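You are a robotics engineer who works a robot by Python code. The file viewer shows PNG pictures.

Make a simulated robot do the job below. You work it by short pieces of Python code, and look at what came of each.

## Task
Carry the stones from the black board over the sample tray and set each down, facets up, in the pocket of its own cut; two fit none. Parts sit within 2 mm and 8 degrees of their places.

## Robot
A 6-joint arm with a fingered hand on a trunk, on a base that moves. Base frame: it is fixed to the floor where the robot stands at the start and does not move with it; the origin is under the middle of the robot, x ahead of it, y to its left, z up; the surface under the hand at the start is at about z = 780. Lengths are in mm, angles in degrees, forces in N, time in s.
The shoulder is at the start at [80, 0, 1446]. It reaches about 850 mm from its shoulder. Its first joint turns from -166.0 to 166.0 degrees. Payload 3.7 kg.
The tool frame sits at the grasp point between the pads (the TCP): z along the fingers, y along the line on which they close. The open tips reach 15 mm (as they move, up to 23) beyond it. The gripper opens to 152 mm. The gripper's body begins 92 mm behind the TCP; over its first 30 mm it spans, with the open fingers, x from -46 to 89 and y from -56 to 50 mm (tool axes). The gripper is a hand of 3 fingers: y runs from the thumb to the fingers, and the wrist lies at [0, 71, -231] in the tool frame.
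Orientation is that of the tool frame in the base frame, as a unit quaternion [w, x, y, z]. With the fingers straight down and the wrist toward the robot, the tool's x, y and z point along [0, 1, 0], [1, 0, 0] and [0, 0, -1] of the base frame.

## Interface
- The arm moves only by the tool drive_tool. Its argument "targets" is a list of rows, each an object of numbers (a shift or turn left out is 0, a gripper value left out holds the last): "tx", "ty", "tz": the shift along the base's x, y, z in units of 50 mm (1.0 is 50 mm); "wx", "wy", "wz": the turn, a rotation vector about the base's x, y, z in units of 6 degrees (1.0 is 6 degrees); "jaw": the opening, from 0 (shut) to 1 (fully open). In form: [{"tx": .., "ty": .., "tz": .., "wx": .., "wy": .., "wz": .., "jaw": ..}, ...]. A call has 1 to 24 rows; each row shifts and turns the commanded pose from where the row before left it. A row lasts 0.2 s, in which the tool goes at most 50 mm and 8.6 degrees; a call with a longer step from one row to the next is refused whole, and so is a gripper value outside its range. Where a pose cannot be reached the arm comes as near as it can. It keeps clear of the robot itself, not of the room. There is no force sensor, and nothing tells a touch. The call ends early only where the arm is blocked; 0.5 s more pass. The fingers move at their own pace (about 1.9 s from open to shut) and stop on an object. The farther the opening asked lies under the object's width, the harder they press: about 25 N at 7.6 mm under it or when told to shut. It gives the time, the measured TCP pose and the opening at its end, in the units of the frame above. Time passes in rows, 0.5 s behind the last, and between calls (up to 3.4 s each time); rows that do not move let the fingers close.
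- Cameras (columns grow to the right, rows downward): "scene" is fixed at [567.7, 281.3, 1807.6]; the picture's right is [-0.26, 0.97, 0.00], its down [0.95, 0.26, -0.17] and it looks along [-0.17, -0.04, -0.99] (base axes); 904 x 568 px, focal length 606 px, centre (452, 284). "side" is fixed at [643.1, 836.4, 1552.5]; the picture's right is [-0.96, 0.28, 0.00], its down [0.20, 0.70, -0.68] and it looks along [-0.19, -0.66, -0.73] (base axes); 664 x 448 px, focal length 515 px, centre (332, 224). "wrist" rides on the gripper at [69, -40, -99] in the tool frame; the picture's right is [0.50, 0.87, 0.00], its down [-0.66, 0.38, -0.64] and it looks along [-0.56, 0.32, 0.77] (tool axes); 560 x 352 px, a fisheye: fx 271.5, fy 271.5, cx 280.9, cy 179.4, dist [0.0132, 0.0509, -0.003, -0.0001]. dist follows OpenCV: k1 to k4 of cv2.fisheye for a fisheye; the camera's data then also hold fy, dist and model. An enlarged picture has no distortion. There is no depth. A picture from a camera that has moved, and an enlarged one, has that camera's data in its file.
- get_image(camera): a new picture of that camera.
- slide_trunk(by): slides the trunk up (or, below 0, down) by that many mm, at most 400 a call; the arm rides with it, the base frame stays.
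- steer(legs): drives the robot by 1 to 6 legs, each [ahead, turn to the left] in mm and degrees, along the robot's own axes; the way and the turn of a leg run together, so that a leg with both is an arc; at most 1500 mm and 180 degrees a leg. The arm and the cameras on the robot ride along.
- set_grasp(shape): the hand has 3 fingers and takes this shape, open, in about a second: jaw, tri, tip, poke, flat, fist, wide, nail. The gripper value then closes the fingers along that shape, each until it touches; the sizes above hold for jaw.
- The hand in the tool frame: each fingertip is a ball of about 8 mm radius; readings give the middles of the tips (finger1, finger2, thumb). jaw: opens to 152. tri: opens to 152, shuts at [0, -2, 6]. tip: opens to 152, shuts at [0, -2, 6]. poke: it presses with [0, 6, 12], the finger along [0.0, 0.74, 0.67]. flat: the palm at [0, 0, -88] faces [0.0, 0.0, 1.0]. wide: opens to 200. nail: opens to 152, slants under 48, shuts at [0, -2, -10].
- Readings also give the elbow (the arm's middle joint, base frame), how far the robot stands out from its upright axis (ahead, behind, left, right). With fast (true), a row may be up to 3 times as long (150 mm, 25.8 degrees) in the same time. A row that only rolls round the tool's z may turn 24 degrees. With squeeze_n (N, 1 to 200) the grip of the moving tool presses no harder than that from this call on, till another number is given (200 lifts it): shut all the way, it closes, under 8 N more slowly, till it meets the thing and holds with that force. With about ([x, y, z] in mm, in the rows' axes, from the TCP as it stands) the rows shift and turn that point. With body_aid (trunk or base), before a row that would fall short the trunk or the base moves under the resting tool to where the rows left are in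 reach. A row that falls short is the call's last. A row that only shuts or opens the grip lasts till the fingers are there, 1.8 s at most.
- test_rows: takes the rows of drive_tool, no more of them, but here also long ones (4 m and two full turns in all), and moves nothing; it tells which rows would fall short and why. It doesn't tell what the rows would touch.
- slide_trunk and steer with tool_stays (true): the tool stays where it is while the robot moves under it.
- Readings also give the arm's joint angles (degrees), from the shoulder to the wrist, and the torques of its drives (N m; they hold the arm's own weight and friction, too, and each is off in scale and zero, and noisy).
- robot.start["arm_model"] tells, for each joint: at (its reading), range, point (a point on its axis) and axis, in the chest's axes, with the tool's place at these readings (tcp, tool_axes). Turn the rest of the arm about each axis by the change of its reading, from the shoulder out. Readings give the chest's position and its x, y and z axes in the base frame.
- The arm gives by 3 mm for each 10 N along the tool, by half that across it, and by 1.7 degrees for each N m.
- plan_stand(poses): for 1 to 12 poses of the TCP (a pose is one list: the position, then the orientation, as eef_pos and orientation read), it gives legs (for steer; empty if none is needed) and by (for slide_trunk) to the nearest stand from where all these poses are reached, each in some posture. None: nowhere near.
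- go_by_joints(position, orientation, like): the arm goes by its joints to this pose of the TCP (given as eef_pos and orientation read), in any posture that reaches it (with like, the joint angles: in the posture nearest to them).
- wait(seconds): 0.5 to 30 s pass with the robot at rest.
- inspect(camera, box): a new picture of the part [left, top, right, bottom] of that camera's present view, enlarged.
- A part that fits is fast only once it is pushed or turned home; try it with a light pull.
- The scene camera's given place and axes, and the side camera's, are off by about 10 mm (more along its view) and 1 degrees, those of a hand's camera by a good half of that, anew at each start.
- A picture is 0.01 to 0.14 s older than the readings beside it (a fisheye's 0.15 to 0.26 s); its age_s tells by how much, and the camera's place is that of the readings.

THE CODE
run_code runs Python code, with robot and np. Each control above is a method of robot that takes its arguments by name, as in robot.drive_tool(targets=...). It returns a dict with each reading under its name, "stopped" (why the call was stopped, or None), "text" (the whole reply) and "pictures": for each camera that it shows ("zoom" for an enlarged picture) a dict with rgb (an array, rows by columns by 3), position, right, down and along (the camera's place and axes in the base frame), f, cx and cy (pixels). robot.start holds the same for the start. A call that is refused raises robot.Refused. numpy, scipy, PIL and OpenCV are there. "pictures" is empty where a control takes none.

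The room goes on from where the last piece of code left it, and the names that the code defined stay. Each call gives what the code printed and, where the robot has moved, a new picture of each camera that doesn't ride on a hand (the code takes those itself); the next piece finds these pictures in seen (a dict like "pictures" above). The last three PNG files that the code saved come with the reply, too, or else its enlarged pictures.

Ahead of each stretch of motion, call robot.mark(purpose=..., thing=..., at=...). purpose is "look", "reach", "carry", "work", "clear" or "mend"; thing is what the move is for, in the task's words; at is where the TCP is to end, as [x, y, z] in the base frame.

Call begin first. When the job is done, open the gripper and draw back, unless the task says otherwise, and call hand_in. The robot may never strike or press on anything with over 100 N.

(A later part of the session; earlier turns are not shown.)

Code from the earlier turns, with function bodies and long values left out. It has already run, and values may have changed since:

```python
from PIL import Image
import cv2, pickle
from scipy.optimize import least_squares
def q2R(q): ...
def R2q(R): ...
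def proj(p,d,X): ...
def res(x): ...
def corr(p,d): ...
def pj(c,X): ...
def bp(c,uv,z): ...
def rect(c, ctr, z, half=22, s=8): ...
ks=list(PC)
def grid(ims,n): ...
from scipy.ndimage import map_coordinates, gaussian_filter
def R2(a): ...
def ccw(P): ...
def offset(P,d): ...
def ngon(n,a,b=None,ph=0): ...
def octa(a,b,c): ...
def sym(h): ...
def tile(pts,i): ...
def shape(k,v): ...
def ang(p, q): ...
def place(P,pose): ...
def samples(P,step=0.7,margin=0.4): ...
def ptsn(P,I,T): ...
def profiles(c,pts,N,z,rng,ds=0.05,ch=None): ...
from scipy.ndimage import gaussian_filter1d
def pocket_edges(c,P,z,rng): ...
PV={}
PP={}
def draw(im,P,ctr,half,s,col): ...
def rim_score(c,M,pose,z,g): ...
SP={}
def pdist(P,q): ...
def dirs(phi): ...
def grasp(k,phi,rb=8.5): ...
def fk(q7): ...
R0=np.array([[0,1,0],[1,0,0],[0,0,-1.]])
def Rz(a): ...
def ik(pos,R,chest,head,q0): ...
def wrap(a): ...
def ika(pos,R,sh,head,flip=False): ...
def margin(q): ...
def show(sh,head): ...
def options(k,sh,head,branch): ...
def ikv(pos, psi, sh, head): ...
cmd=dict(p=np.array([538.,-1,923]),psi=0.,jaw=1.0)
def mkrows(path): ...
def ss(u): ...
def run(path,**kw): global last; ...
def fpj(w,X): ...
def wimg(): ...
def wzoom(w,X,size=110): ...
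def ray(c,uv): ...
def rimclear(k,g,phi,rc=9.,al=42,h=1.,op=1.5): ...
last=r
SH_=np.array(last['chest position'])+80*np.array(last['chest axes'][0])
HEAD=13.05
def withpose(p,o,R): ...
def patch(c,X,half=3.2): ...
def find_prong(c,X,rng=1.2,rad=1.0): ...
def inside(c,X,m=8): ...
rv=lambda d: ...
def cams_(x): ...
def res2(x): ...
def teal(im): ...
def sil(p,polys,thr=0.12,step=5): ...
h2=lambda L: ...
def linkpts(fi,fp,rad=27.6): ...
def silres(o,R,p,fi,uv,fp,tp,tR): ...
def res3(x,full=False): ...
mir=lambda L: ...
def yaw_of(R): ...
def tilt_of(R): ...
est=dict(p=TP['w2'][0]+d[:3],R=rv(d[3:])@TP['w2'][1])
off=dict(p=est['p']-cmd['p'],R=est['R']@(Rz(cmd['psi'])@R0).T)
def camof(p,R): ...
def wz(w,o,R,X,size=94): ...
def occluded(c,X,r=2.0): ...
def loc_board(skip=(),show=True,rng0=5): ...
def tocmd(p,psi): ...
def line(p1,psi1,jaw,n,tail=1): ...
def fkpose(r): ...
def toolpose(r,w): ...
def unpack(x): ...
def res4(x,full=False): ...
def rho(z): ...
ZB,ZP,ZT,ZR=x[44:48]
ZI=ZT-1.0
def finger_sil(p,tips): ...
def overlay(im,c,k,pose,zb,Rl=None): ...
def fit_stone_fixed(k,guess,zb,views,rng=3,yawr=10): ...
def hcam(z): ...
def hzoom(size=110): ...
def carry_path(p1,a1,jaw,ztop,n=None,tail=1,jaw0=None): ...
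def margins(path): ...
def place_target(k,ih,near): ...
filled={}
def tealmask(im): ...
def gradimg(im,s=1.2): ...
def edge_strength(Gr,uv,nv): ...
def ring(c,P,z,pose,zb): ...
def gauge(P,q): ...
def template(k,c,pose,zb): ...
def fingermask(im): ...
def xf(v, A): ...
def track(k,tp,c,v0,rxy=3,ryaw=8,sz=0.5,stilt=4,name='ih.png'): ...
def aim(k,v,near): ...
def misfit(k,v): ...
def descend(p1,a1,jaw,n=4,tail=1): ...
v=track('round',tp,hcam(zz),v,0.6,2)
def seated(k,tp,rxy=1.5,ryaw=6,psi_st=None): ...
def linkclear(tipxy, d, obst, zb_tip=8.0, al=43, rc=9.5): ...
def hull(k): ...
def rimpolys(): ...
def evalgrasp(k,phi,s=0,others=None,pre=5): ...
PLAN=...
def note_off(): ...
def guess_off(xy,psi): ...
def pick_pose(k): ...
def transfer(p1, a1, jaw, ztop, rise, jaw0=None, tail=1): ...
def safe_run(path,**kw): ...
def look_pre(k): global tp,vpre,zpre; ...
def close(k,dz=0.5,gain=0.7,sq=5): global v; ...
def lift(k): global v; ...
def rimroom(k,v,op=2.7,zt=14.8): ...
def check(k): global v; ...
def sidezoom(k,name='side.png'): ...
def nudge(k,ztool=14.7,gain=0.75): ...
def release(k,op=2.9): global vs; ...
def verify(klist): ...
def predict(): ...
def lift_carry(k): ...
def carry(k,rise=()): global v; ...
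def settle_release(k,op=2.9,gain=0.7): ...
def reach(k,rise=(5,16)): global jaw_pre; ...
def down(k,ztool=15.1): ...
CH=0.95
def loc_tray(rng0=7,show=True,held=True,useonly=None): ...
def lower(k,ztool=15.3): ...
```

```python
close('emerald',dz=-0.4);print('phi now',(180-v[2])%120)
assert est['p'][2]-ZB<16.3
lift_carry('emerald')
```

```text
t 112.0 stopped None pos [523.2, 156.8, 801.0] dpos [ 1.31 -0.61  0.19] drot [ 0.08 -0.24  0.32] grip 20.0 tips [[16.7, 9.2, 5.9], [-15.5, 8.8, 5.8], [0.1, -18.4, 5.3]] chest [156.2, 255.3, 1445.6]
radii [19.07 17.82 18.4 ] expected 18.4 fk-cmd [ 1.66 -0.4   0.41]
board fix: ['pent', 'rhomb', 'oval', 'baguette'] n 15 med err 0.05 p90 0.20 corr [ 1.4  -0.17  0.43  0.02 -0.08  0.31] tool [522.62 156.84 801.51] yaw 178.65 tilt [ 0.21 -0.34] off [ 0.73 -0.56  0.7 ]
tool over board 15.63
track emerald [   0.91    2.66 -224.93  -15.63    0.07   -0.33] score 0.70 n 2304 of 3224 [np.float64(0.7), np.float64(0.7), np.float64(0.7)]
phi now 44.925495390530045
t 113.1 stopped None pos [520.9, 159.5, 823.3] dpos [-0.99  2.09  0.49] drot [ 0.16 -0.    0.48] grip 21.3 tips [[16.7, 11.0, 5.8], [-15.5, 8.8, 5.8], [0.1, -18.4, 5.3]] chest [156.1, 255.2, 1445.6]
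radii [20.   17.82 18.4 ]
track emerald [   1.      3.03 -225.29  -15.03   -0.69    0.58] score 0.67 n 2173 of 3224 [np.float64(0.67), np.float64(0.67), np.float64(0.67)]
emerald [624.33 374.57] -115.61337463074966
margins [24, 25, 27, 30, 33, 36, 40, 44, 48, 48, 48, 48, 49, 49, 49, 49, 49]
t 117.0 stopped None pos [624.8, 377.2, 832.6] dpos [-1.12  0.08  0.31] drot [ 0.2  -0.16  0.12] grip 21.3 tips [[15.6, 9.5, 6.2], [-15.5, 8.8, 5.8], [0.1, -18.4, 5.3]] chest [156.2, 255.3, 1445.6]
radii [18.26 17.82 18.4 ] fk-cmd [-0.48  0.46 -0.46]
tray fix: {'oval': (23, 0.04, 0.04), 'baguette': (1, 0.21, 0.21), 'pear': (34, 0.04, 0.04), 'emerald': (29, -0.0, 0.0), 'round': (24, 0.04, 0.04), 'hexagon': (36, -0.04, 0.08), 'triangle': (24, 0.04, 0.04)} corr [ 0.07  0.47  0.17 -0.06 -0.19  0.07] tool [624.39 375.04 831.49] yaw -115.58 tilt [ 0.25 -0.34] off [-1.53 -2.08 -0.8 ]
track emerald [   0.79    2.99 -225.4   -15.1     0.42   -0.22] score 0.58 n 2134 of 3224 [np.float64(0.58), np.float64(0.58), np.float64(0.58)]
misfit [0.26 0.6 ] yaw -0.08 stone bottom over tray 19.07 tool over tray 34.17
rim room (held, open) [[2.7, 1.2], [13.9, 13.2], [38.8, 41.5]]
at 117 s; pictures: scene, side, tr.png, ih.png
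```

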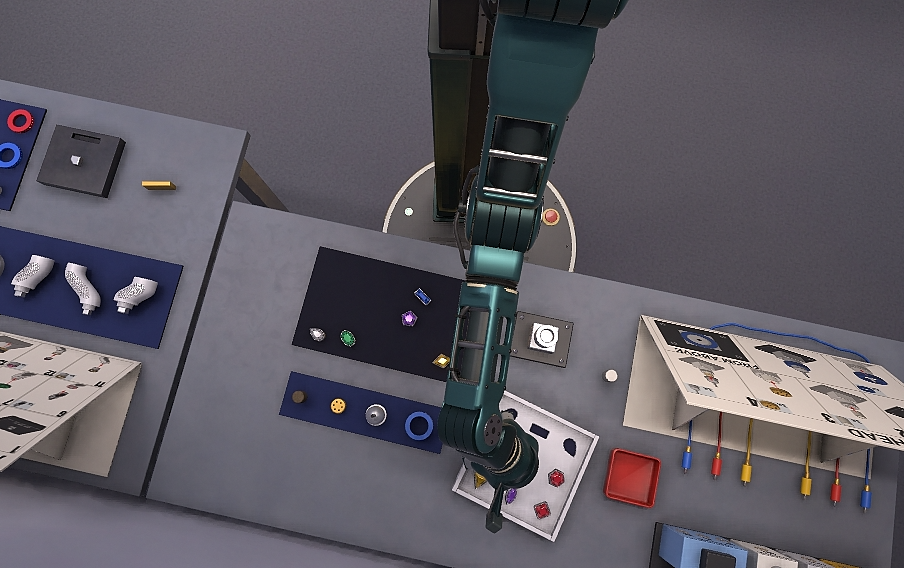

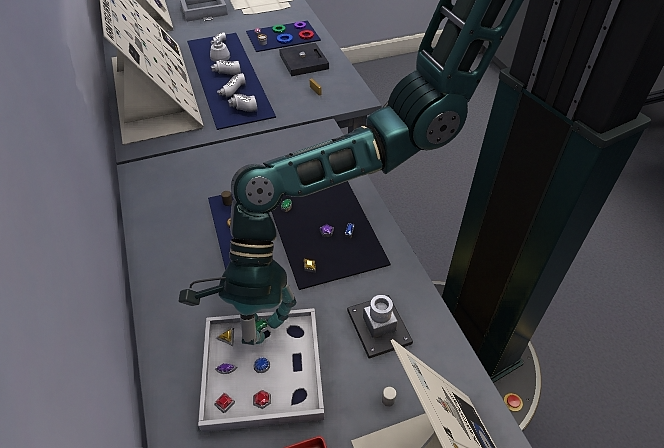

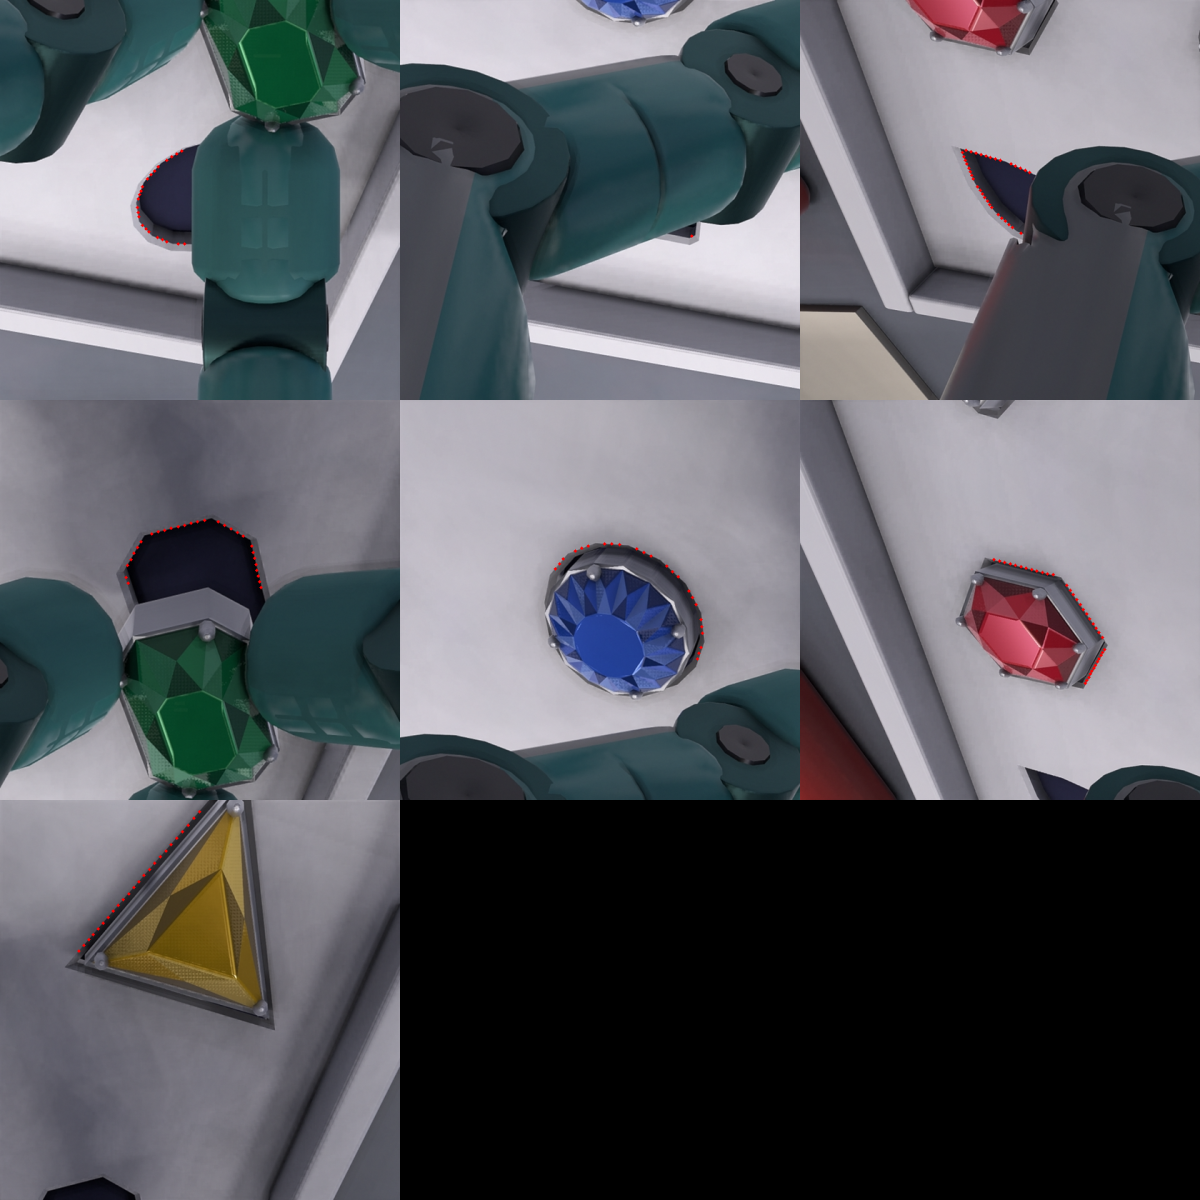

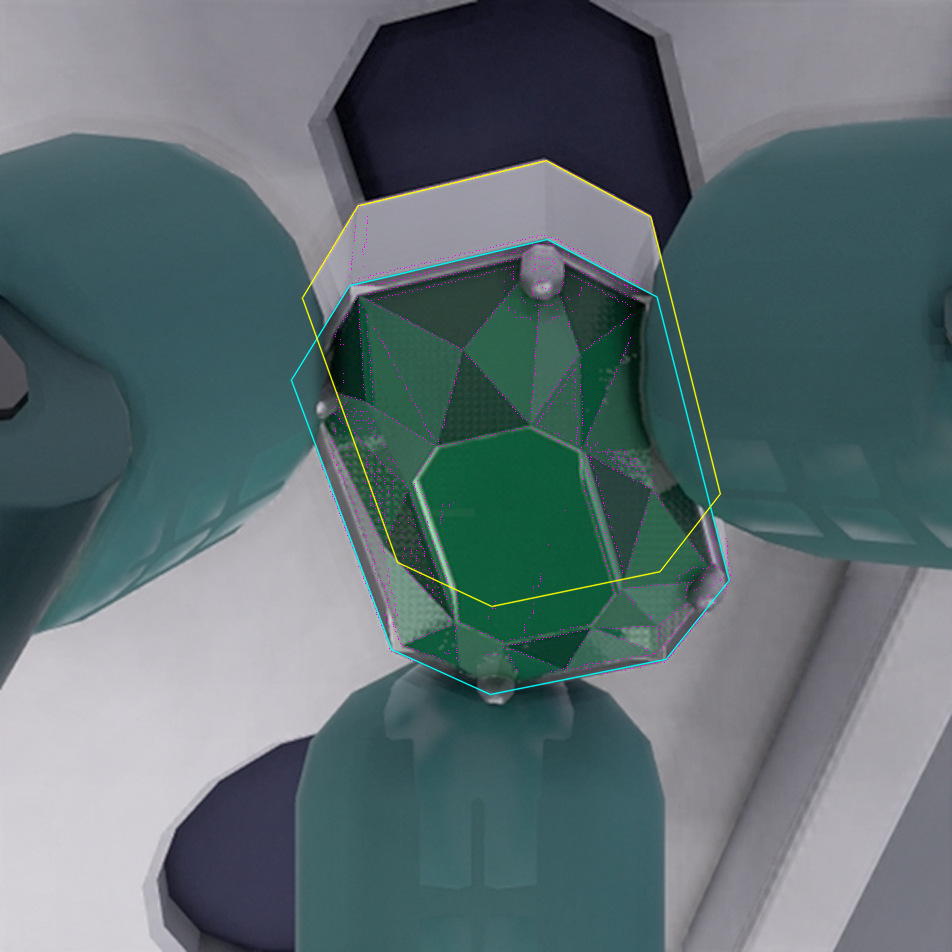

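```python
lower('emerald');settle_release('emerald',op=2.8)
```

```text
misfit [0.26 0.6 ] yaw -0.08 stone bottom over tray 19.07 tool over tray 34.17
t 119.3 stopped None pos [625.7, 377.1, 813.9] dpos [-0.04  0.58  0.48] drot [ 0.2  -0.16  0.04] grip 20.8 tips [[15.6, 9.5, 6.2], [-15.5, 8.8, 5.8], [0.1, -18.4, 5.3]] chest [156.2, 255.3, 1445.6]
fk-cmd [ 0.04 -0.54 -0.02]
tray fix: {'oval': (28, 0.04, 0.04), 'baguette': (31, 0.04, 0.04), 'pear': (43, 0.04, 0.04), 'emerald': (4, -0.02, 0.02), 'round': (24, 0.06, 0.06), 'hexagon': (36, 0.0, 0.08), 'triangle': (25, 0.04, 0.04)} corr [ 0.19 -0.6   0.43 -0.01 -0.18  0.02] tool [624.4  373.84 813.06] yaw -115.61 tilt [ 0.26 -0.38] off [-1.34 -2.68 -0.36]
track emerald [   0.87    2.84 -225.4   -15.22    0.62   -0.15] score 0.57 n 2119 of 3224 [np.float64(0.56), np.float64(0.57), np.float64(0.56)]
misfit [ 0.13 -0.61] yaw -0.11 stone bottom over tray 0.52 tool over tray 15.73
misfit [ 0.13 -0.61] yaw -0.11 stone bottom over tray 0.52 tool over tray 15.73
t 120.6 stopped None pos [625.3, 377.2, 814.4] dpos [-0.44  0.68 -0.52] drot [ 0.2  -0.16  0.04] grip 25.8 tips [[18.8, 10.6, 6.4], [-18.4, 10.9, 5.6], [0.1, -20.6, 6.5]] chest [156.1, 255.4, 1445.6]
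radii [21.58 21.39 20.6 ] asked 21.0
tray fix: {'oval': (26, 0.04, 0.04), 'baguette': (38, 0.04, 0.04), 'pear': (37, 0.08, 0.08), 'emerald': (11, -0.0, 0.0), 'round': (21, -0.0, 0.04), 'hexagon': (36, -0.04, 0.06), 'triangle': (25, 0.04, 0.04)} corr [-0.07  0.75 -0.63 -0.02 -0.2   0.02] tool [624.34 374.59 813.93] yaw -115.62 tilt [ 0.27 -0.4 ] off [-1.41 -1.93 -0.99]
track emerald [ 625.95  372.88 -341.16  791.71   -0.27   -0.08] score 0.57 n 2543 of 3224 [np.float64(0.57), np.float64(0.57), np.float64(0.56)]
seat emerald dxy [-0.63  0.43] dyaw -0.3 bottom -5.61 tilt [-0.27 -0.08]
at 121 s; pictures: scene, side, ih.png, side.png
```

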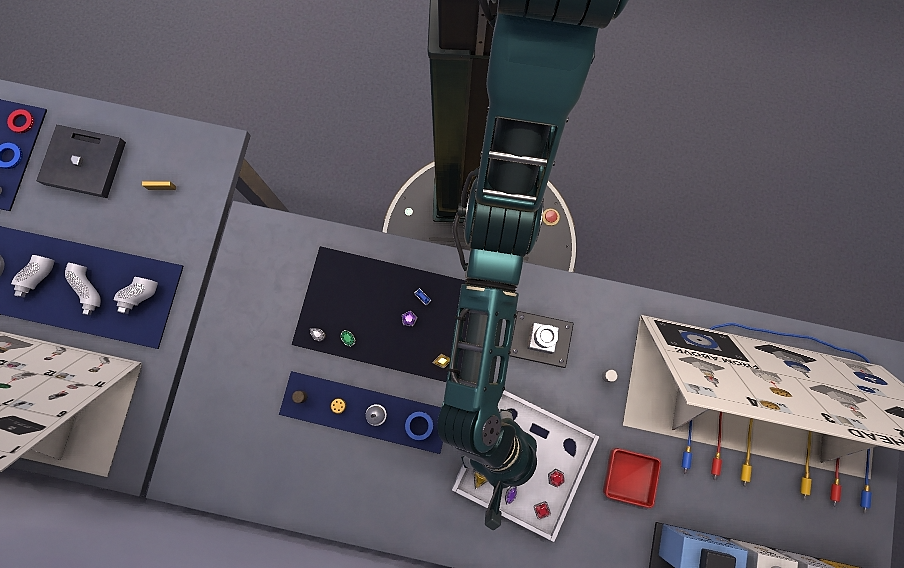

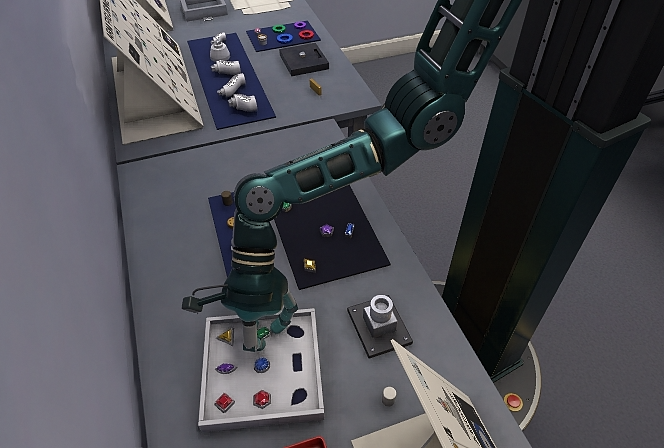

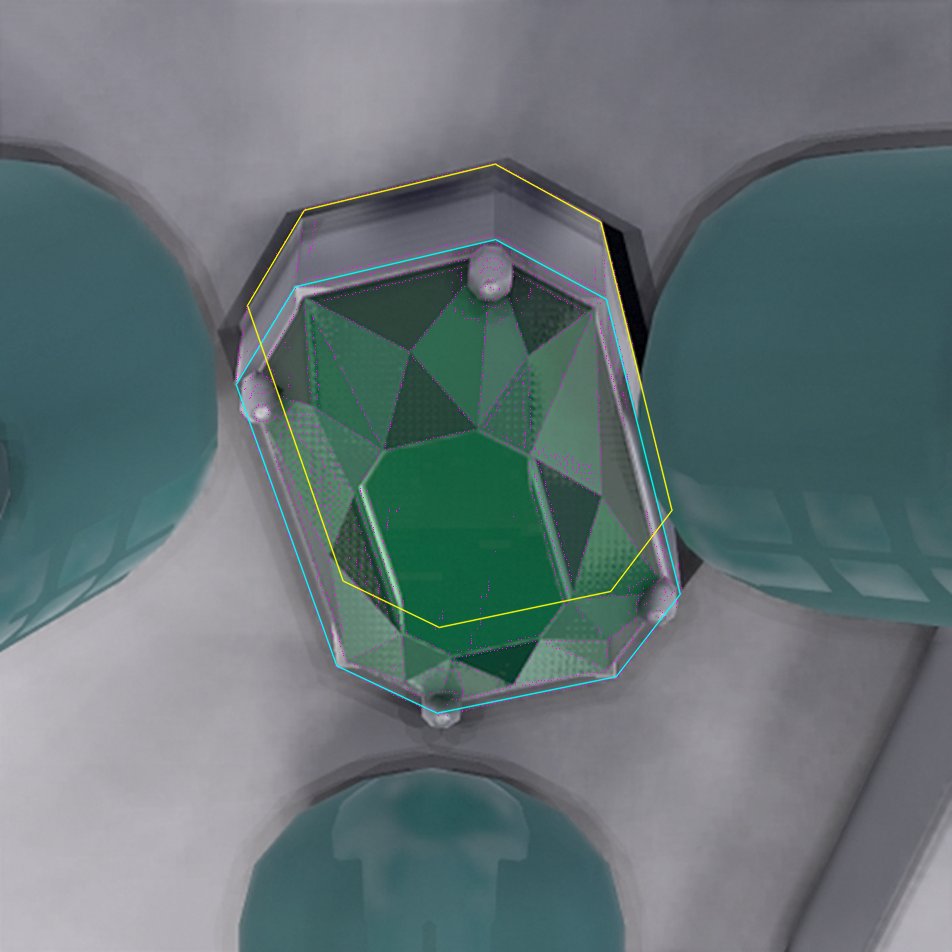

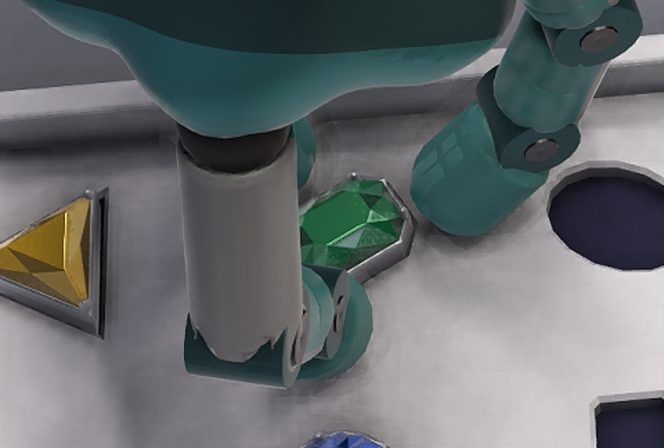

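```python
reach('oval');verify(['emerald']);down('oval',14.6)
```

```text
oval [517.7   85.49] -177.50938961261812 open 30.81424739714714
margins [51, 49, 47, 47, 47, 48, 48, 48, 47, 46, 45, 45, 45, 45, 45, 45, 45]
t 124.0 stopped None pos [517.0, 84.6, 825.0] dpos [-0.62 -0.78  0.28] drot [ 0.25 -0.24  0.07] grip 30.9 tips [[20.0, 11.7, 6.1], [-19.8, 11.9, 6.2], [0.4, -24.2, 5.5]] chest [156.1, 255.3, 1445.6]
board fix: ['pent', 'rhomb', 'pear', 'oval', 'baguette'] n 21 med err 0.07 p90 0.28 corr [-1.03 -0.22  0.56 -0.01 -0.06  0.19] tool [516.67  85.27 825.44] yaw -177.58 tilt [ 0.27 -0.32] off [-0.96 -0.11  0.72]
t 125.9 stopped None pos [518.2, 86.1, 801.3] dpos [-0.38  0.79  1.15] drot [ 0.09 -0.24 -0.  ] grip 31.4 tips [[20.0, 11.7, 6.1], [-19.8, 11.9, 6.2], [0.4, -24.2, 5.5]] chest [155.8, 255.4, 1445.6]
fk [519.4   85.48 801.03] fk-cmd [0.82 0.17 0.89]
board fix: ['pent', 'rhomb', 'pear', 'oval', 'baguette'] n 21 med err 0.08 p90 0.30 corr [ 0.82  0.12  0.97 -0.03 -0.07  0.19] tool [518.52  85.61 801.45] yaw -177.54 tilt [ 0.16 -0.32] off [-0.06  0.3   1.31]
stone seen [-0.03 -0.03 -0.1 ] 4 0.1 | hand error [0.82 0.12] yaw -0.0 tool over board 15.57
at 126 s; pictures: scene, side, ver.png, pre.png
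```

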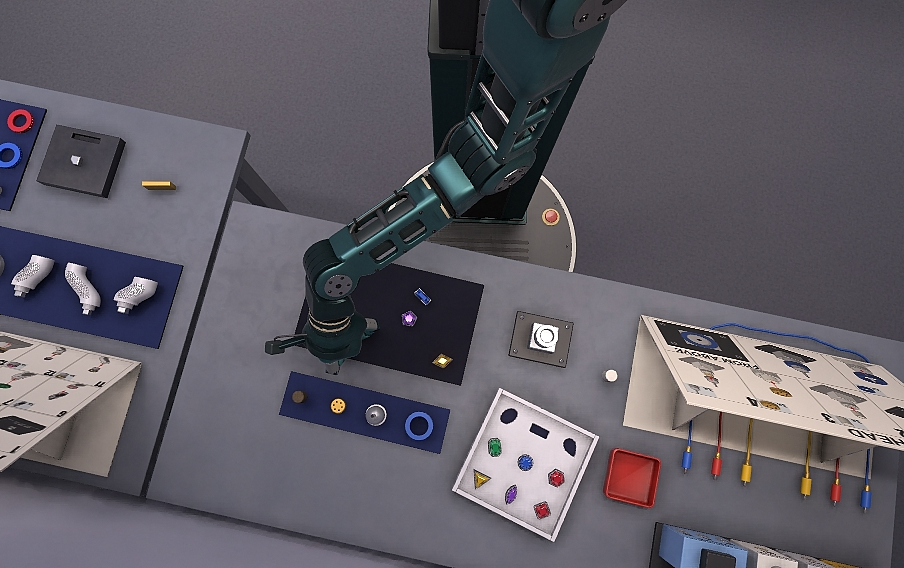

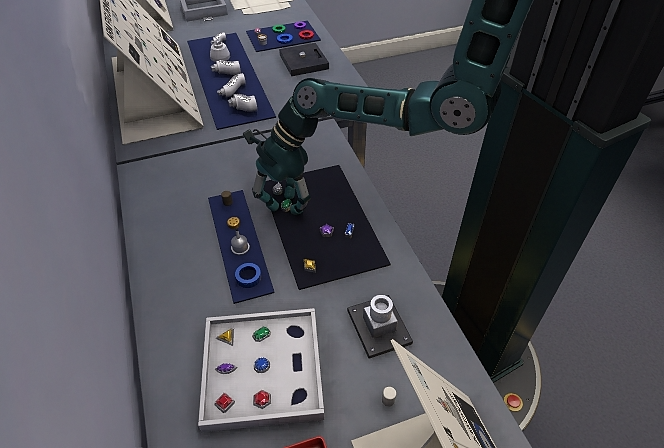

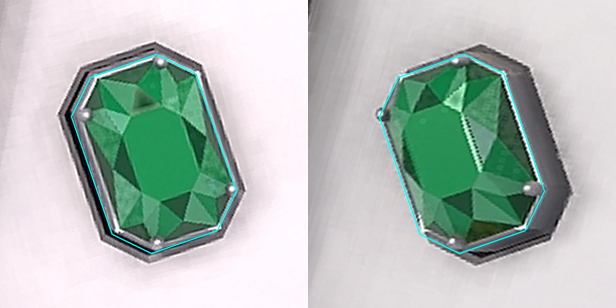

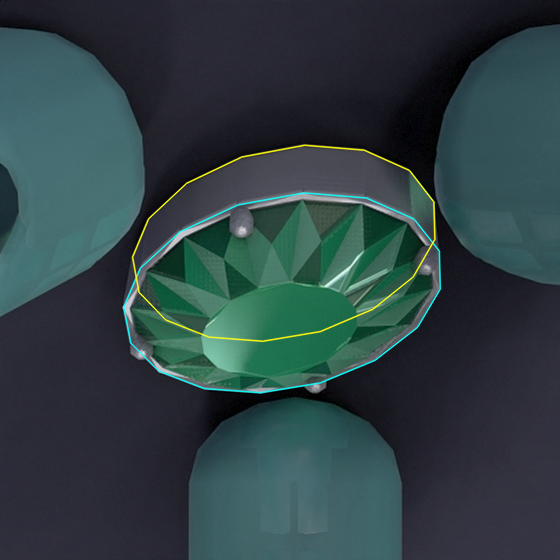

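```python
close('oval',dz=0.1);print('phi now',(180-v[2])%60)
assert est['p'][2]-ZB<16.5
lift_carry('oval')
```

```text
t 127.6 stopped None pos [518.0, 86.3, 801.2] dpos [-0.58  0.99  0.65] drot [ 0.09 -0.24  0.16] grip 20.4 tips [[15.9, 9.2, 5.7], [-15.5, 9.1, 6.1], [-0.2, -17.7, 6.0]] chest [155.7, 255.3, 1445.6]
radii [18.37 17.97 17.7 ] expected 18.2 fk-cmd [0.23 1.19 0.02]
board fix: ['pent', 'rhomb', 'pear', 'baguette'] n 17 med err 0.07 p90 0.26 corr [-0.38 -0.16 -1.17  0.06  0.04  0.04] tool [518.14  85.45 800.69] yaw -177.62 tilt [ 0.32 -0.21] off [-0.44  0.14  0.14]
tool over board 14.81
track oval [ -0.5   -2.69 229.62 -15.26   0.13  -0.5 ] score 0.68 n 2310 of 3765 [np.float64(0.68), np.float64(0.68), np.float64(0.68)]
phi now 10.375243160733675
t 128.7 stopped None pos [518.2, 85.2, 822.1] dpos [-0.38 -0.11 -0.45] drot [ 0.25 -0.24 -0.  ] grip 20.5 tips [[15.9, 9.2, 5.7], [-15.5, 9.1, 6.1], [-0.2, -17.7, 6.0]] chest [156.2, 255.3, 1445.6]
radii [18.37 17.97 17.7 ]
track oval [ -0.59  -2.68 229.57 -15.5    1.6   -2.31] score 0.66 n 2277 of 3765 [np.float64(0.66), np.float64(0.66), np.float64(0.66)]
oval [574.67 382.54] -90.46947024640963
margins [44, 44, 46, 47, 45, 43, 41, 40, 38, 36, 34, 33, 32, 32, 32, 32, 32, 32, 32, 32]
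t 133.2 stopped None pos [574.6, 386.2, 830.4] dpos [-1.4   1.01 -1.38] drot [ 0.34 -0.23  0.01] grip 20.6 tips [[15.9, 9.2, 5.7], [-15.5, 9.1, 6.1], [-0.2, -17.7, 6.0]] chest [156.1, 255.3, 1445.6]
radii [18.37 17.97 17.7 ] fk-cmd [ 0.39  1.16 -0.7 ]
tray fix: {'oval': (11, 0.0, 0.0), 'baguette': (78, 0.04, 0.04), 'pear': (60, 0.04, 0.04), 'emerald': (36, 0.04, 0.05)} corr [-0.08  1.07 -1.49 -0.23 -0.58  0.01] tool [574.59 383.61 829.83] yaw -90.51 tilt [ 0.18 -0.82] off [-1.41 -1.58 -1.95]
track oval [ -0.4   -2.71 229.67 -15.88   1.67  -0.17] score 0.58 n 2228 of 3765 [np.float64(0.57), np.float64(0.58), np.float64(0.57)]
misfit [0.08 1.15] yaw 0.06 stone bottom over tray 16.60 tool over tray 32.51
rim room (held, open) [[10.4, 9.5], [2.8, 1.1], [16.7, 16.2]]
at 133 s; pictures: scene, side, tr.png, ih.png
```

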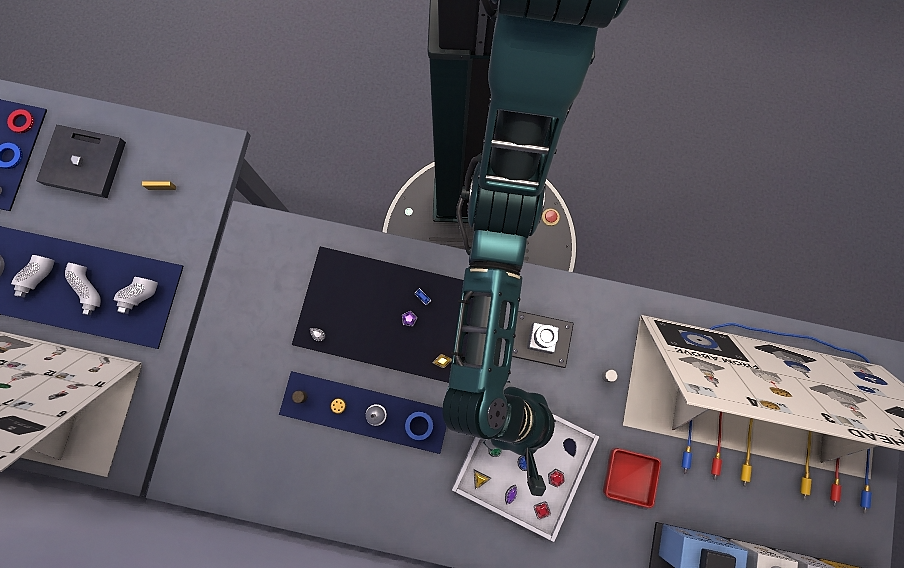

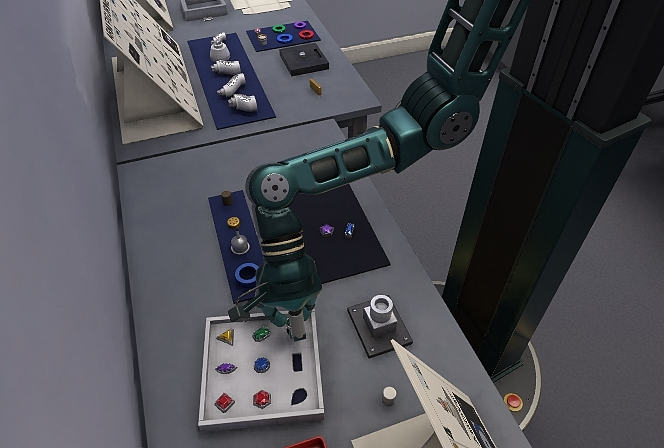

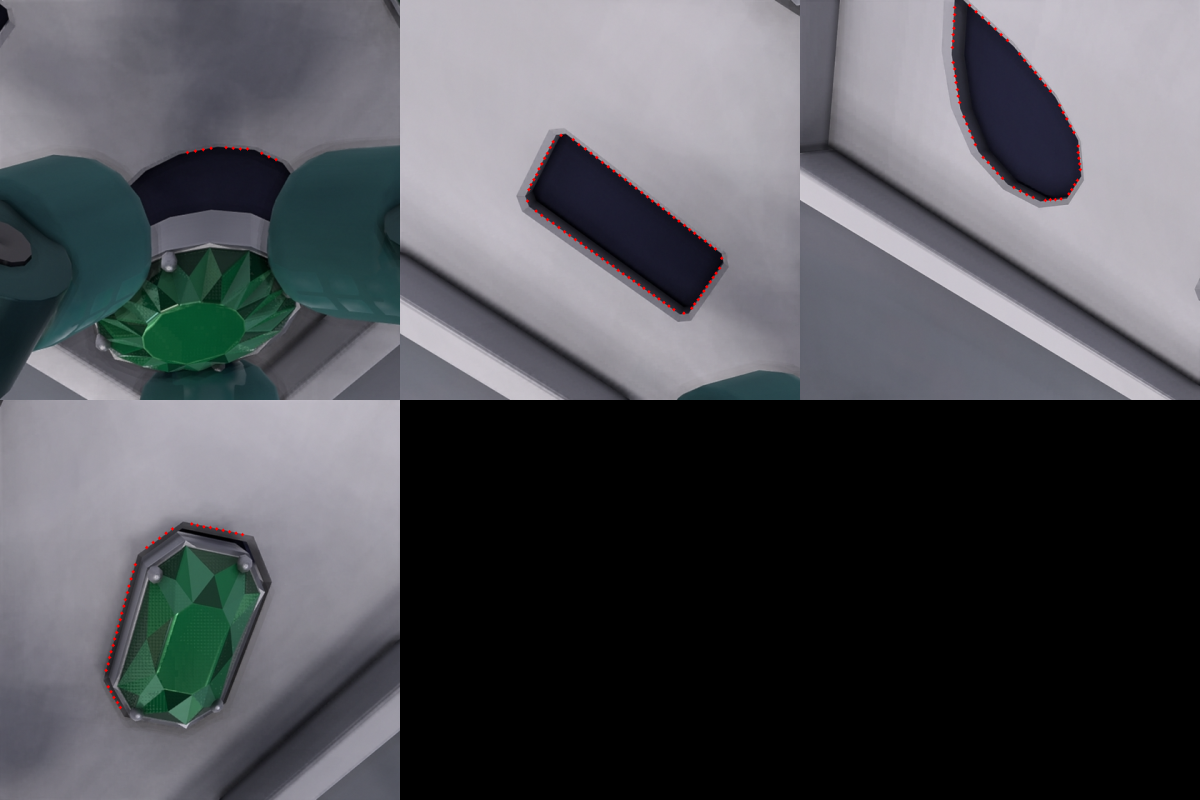

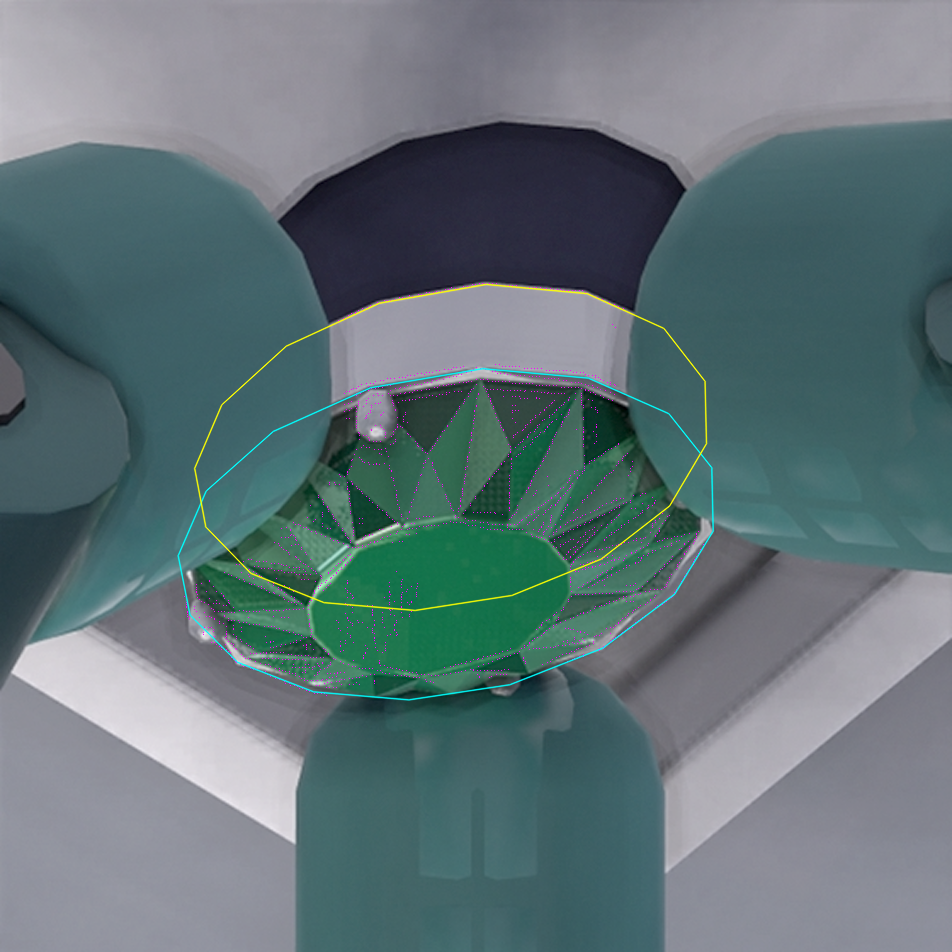

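```python
import scipy.optimize as _so
_loc_tray=loc_tray
def loc_tray(*a,**k):
    global least_squares
    def ls(f,x0,**kw): return _so.least_squares(lambda y:f(np.r_[y[:3],0,0,y[3]]),np.r_[x0[:3],x0[5]],**kw)
    def ls6(f,x0,**kw):
        so=ls(f,x0,**kw);so.x=np.r_[so.x[:3],0,-0.1*0,so.x[3]];return so
    least_squares=ls6
    try: return _loc_tray(*a,**k)
    finally: least_squares=_so.least_squares
loc_tray(2,show=False);misfit('oval',v);print(fkpose(last)[0]-est['p'])
```

```text
tray fix: {'oval': (11, 0.03, 0.03), 'baguette': (78, 0.07, 0.07), 'pear': (59, 0.08, 0.08), 'emerald': (36, 0.05, 0.05)} corr [ 0.25 -0.17 -0.17  0.   -0.   -0.05] tool [574.84 383.44 829.66] yaw -90.58 tilt [ 0.42 -0.24] off [-1.16 -1.75 -2.12]
misfit [0.21 1.03] yaw -0.00 stone bottom over tray 16.46 tool over tray 32.34
[1.55 2.91 1.41]
at 133 s; pictures: 716_zoom.png, 717_zoom.png, 718_zoom.png
```

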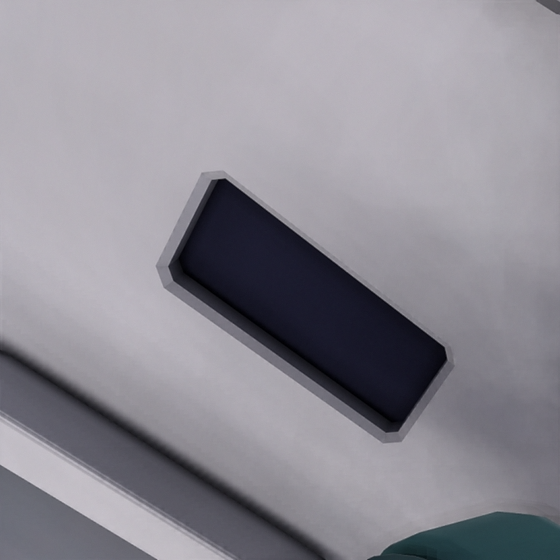

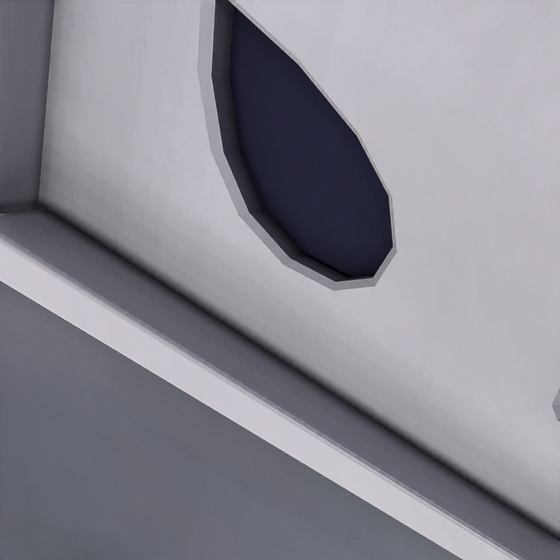

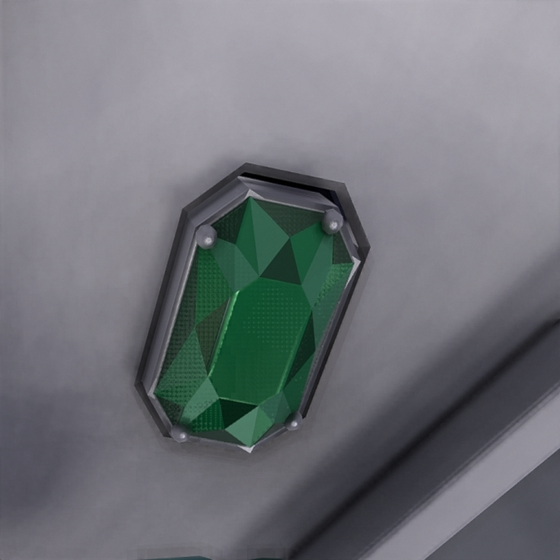

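```python
def lower(k,ztool=15.3):
    d,da=misfit(k,v);d=-d;dx=d[0]-np.sign(d[0])*min(abs(d[0])/3,1.2);dy=d[1]-np.sign(d[1])*min(abs(d[1])/3,0.5)
    p1=cmd['p']+[dx,dy,ZT+ztool-est['p'][2]];a1=cmd['psi']-da
    robot.mark(purpose='carry',thing=k+' stone',at=[float(q) for q in p1]);run(descend(p1,a1,0.0,n=5,tail=4))
    return check(k)
lower('oval',15.0);settle_release('oval',op=2.8)
```

```text
misfit [0.21 1.03] yaw -0.00 stone bottom over tray 16.46 tool over tray 32.34
t 135.5 stopped None pos [575.5, 384.5, 813.3] dpos [-0.36 -0.   -1.14] drot [ 0.34 -0.23  0.  ] grip 20.9 tips [[15.9, 9.2, 5.7], [-15.5, 9.1, 6.1], [-0.2, -17.7, 6.0]] chest [156.2, 255.3, 1445.6]
fk-cmd [ 0.78  0.53 -0.27]
tray fix: {'baguette': (78, 0.08, 0.08), 'pear': (62, 0.08, 0.08), 'emerald': (31, 0.11, 0.11)} corr [ 0.18 -0.21  0.53  0.   -0.    0.01] tool [574.88 382.54 812.85] yaw -90.58 tilt [ 0.4  -0.25] off [-0.98 -1.96 -1.59]
track oval [ -0.39  -2.67 229.52 -15.95   1.43   0.08] score 0.56 n 2232 of 3765 [np.float64(0.56), np.float64(0.56), np.float64(0.56)]
misfit [0.27 0.15] yaw -0.16 stone bottom over tray -0.43 tool over tray 15.53
misfit [0.27 0.15] yaw -0.16 stone bottom over tray -0.43 tool over tray 15.53
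t 136.6 stopped None pos [575.9, 385.1, 815.9] dpos [ 0.04  0.6  -0.04] drot [ 0.34 -0.23  0.  ] grip 25.5 tips [[17.4, 10.8, 4.9], [-18.0, 9.9, 6.0], [0.7, -20.4, 6.2]] chest [156.1, 255.3, 1445.6]
radii [20.48 20.54 20.41] asked 20.8
tray fix: {'baguette': (78, 0.08, 0.08), 'pear': (62, 0.08, 0.08), 'emerald': (31, 0.08, 0.08)} corr [ 0.03 -0.   -0.49  0.   -0.   -0.  ] tool [574.92 382.54 813.86] yaw -90.57 tilt [ 0.42 -0.22] off [-0.95 -1.96 -2.09]
track oval [571.54 382.25 138.42 791.26   0.77  -0.71] score 0.56 n 2502 of 3765 [np.float64(0.56), np.float64(0.56), np.float64(0.56)]
seat oval dxy [-0.61 -0.65] dyaw -0.7 bottom -6.06 tilt [ 0.77 -0.71]
at 137 s; pictures: scene, side, ih.png, side.png
```

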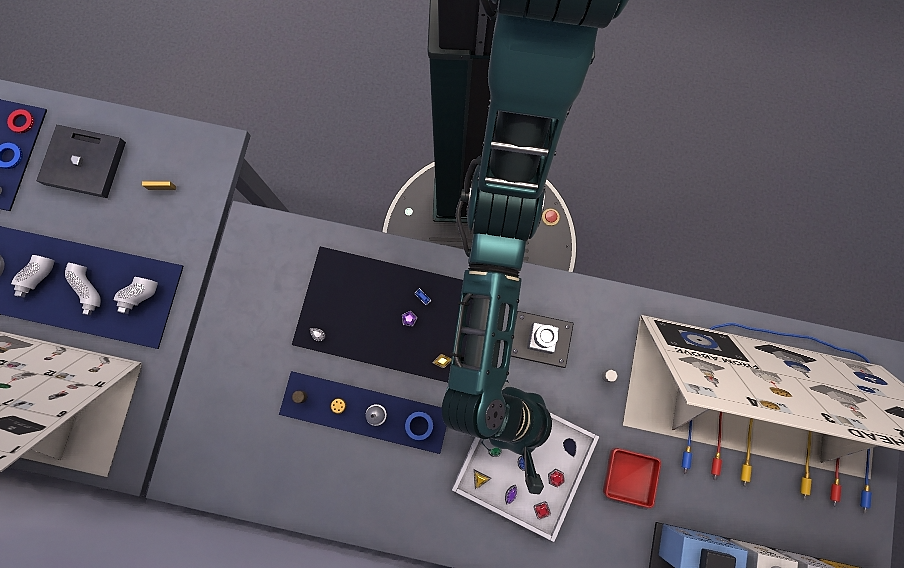

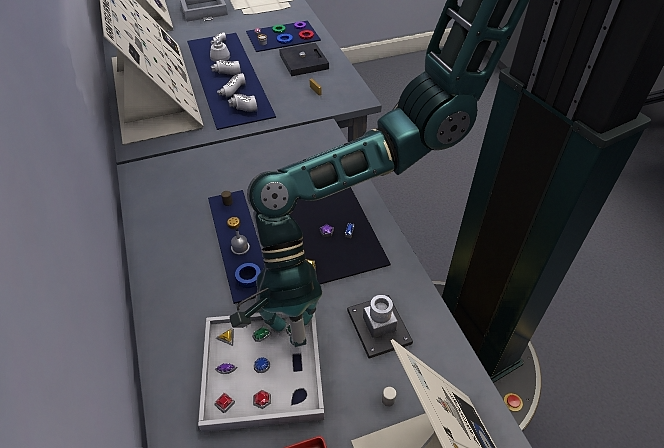

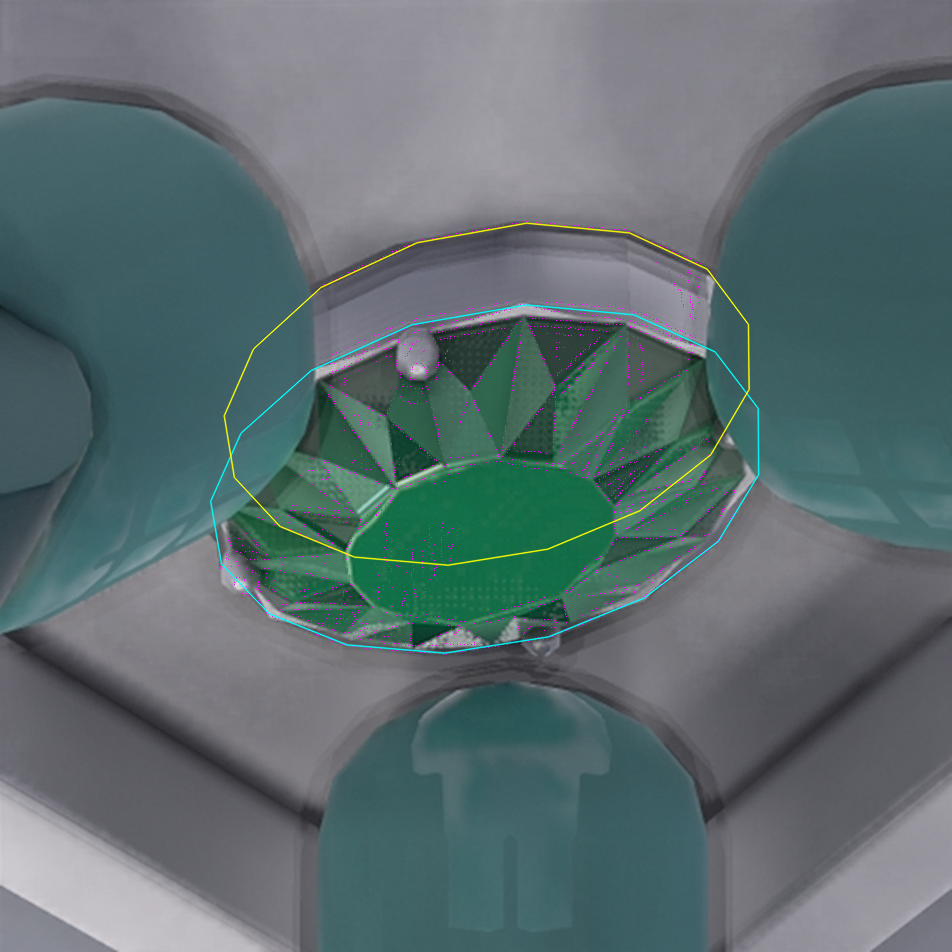

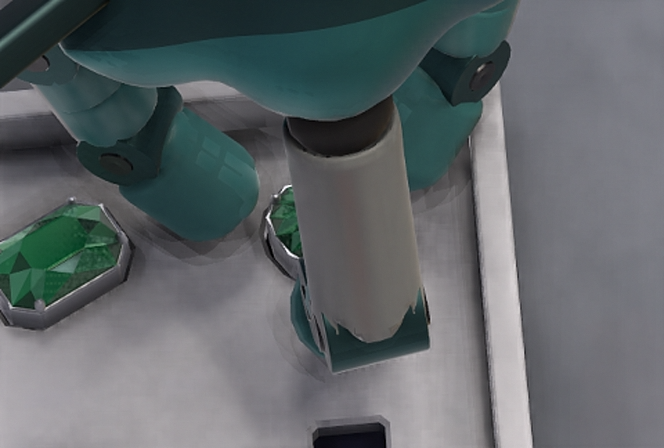

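```python
def trap(u,a=0.16):
    u=np.clip(u,0,1);vp=1/(1-a)
    return vp*u*u/(2*a) if u<a else 1-vp*(1-u)**2/(2*a) if u>1-a else vp*(u-a/2)
_transfer=transfer
def transfer(p1,a1,jaw,ztop,rise,jaw0=None,tail=1):
    if abs(a1-cmd['psi'])<95: return _transfer(p1,a1,jaw,ztop,rise,jaw0,tail)
    p0,a0=cmd['p'].copy(),cmd['psi'];n=int(np.ceil(abs(a1-a0)/0.84/8.4));path=[(p0+[0,0,dz],a0,cmd['jaw']) for dz in rise];z0=p0[2]+(rise[-1] if rise else 0)
    for i in range(1,n+1):
        u=i/n;z=z0+(ztop-z0)*(1-(1-min(1,i/2.5))**2)+(p1[2]-ztop)*ss((u-0.75)/0.25)
        path.append((np.r_[(p0+ss(u)*(p1-p0))[:2],z],a0+trap(u)*(a1-a0),jaw))
    return (path+[path[-1]]*tail)[:24]
for phi in(80,83,85,87,90):
    g,nb,rm=evalgrasp('pear',phi,0);print(phi,g['c'],'r %.1f fr %.0f dev %.0f nb %.1f'%(g['r'],g['fr'],g['dev'],nb),np.round(rm,1),round(margin(ika([525.7,37.2,801],Rz(SP['pear'][2]+phi-180)@R0,SH_,HEAD))))
PLAN['pear']=(85,0)
reach('pear');verify(['oval'])
w=wimg();Image.fromarray(cv2.resize(w['rgb'],None,fx=1.6,fy=1.6,interpolation=cv2.INTER_CUBIC)).save('a.png')
```

```text
80 [-0.7  -1.03] r 16.9 fr 5 dev 24 nb 102.9 [ 1.3 -0.5] 6
83 [-0.26 -1.18] r 17.0 fr 10 dev 27 nb 102.2 [ 1.7 -0. ] 11
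85 [ 0.01 -1.27] r 17.0 fr 13 dev 26 nb 101.7 [2.  0.3] 14
87 [ 0.24 -1.34] r 17.1 fr 9 dev 21 nb 101.2 [2.4 0.7] 18
90 [ 0.52 -1.39] r 17.2 fr 13 dev 21 nb 100.7 [2.9 1.3] 23
pear [524.54  37.69] -206.44523343584942 open 28.467561236670484
margins [34, 32, 32, 33, 35, 38, 40, 43, 44, 46, 48, 46, 42, 37, 32, 25, 18, 14, 12, 12, 12, 12]
t 141.0 stopped None pos [523.8, 37.8, 824.6] dpos [-0.61  0.4   0.5 ] drot [ 0.02 -0.26  0.24] grip 28.4 tips [[20.0, 11.2, 5.5], [-20.1, 11.1, 5.7], [0.0, -21.0, 6.3]] chest [156.1, 255.3, 1445.6]
board fix: ['pent', 'rhomb', 'pear', 'baguette'] n 20 med err 0.10 p90 0.25 corr [-0.8  -0.66 -0.96  0.1  -0.16 -0.  ] tool [523.74  37.03 823.92] yaw 153.55 tilt [ 0.24 -0.44] off [-0.67 -0.37 -0.18]
at 141 s; pictures: scene, side, ver.png, a.png
```

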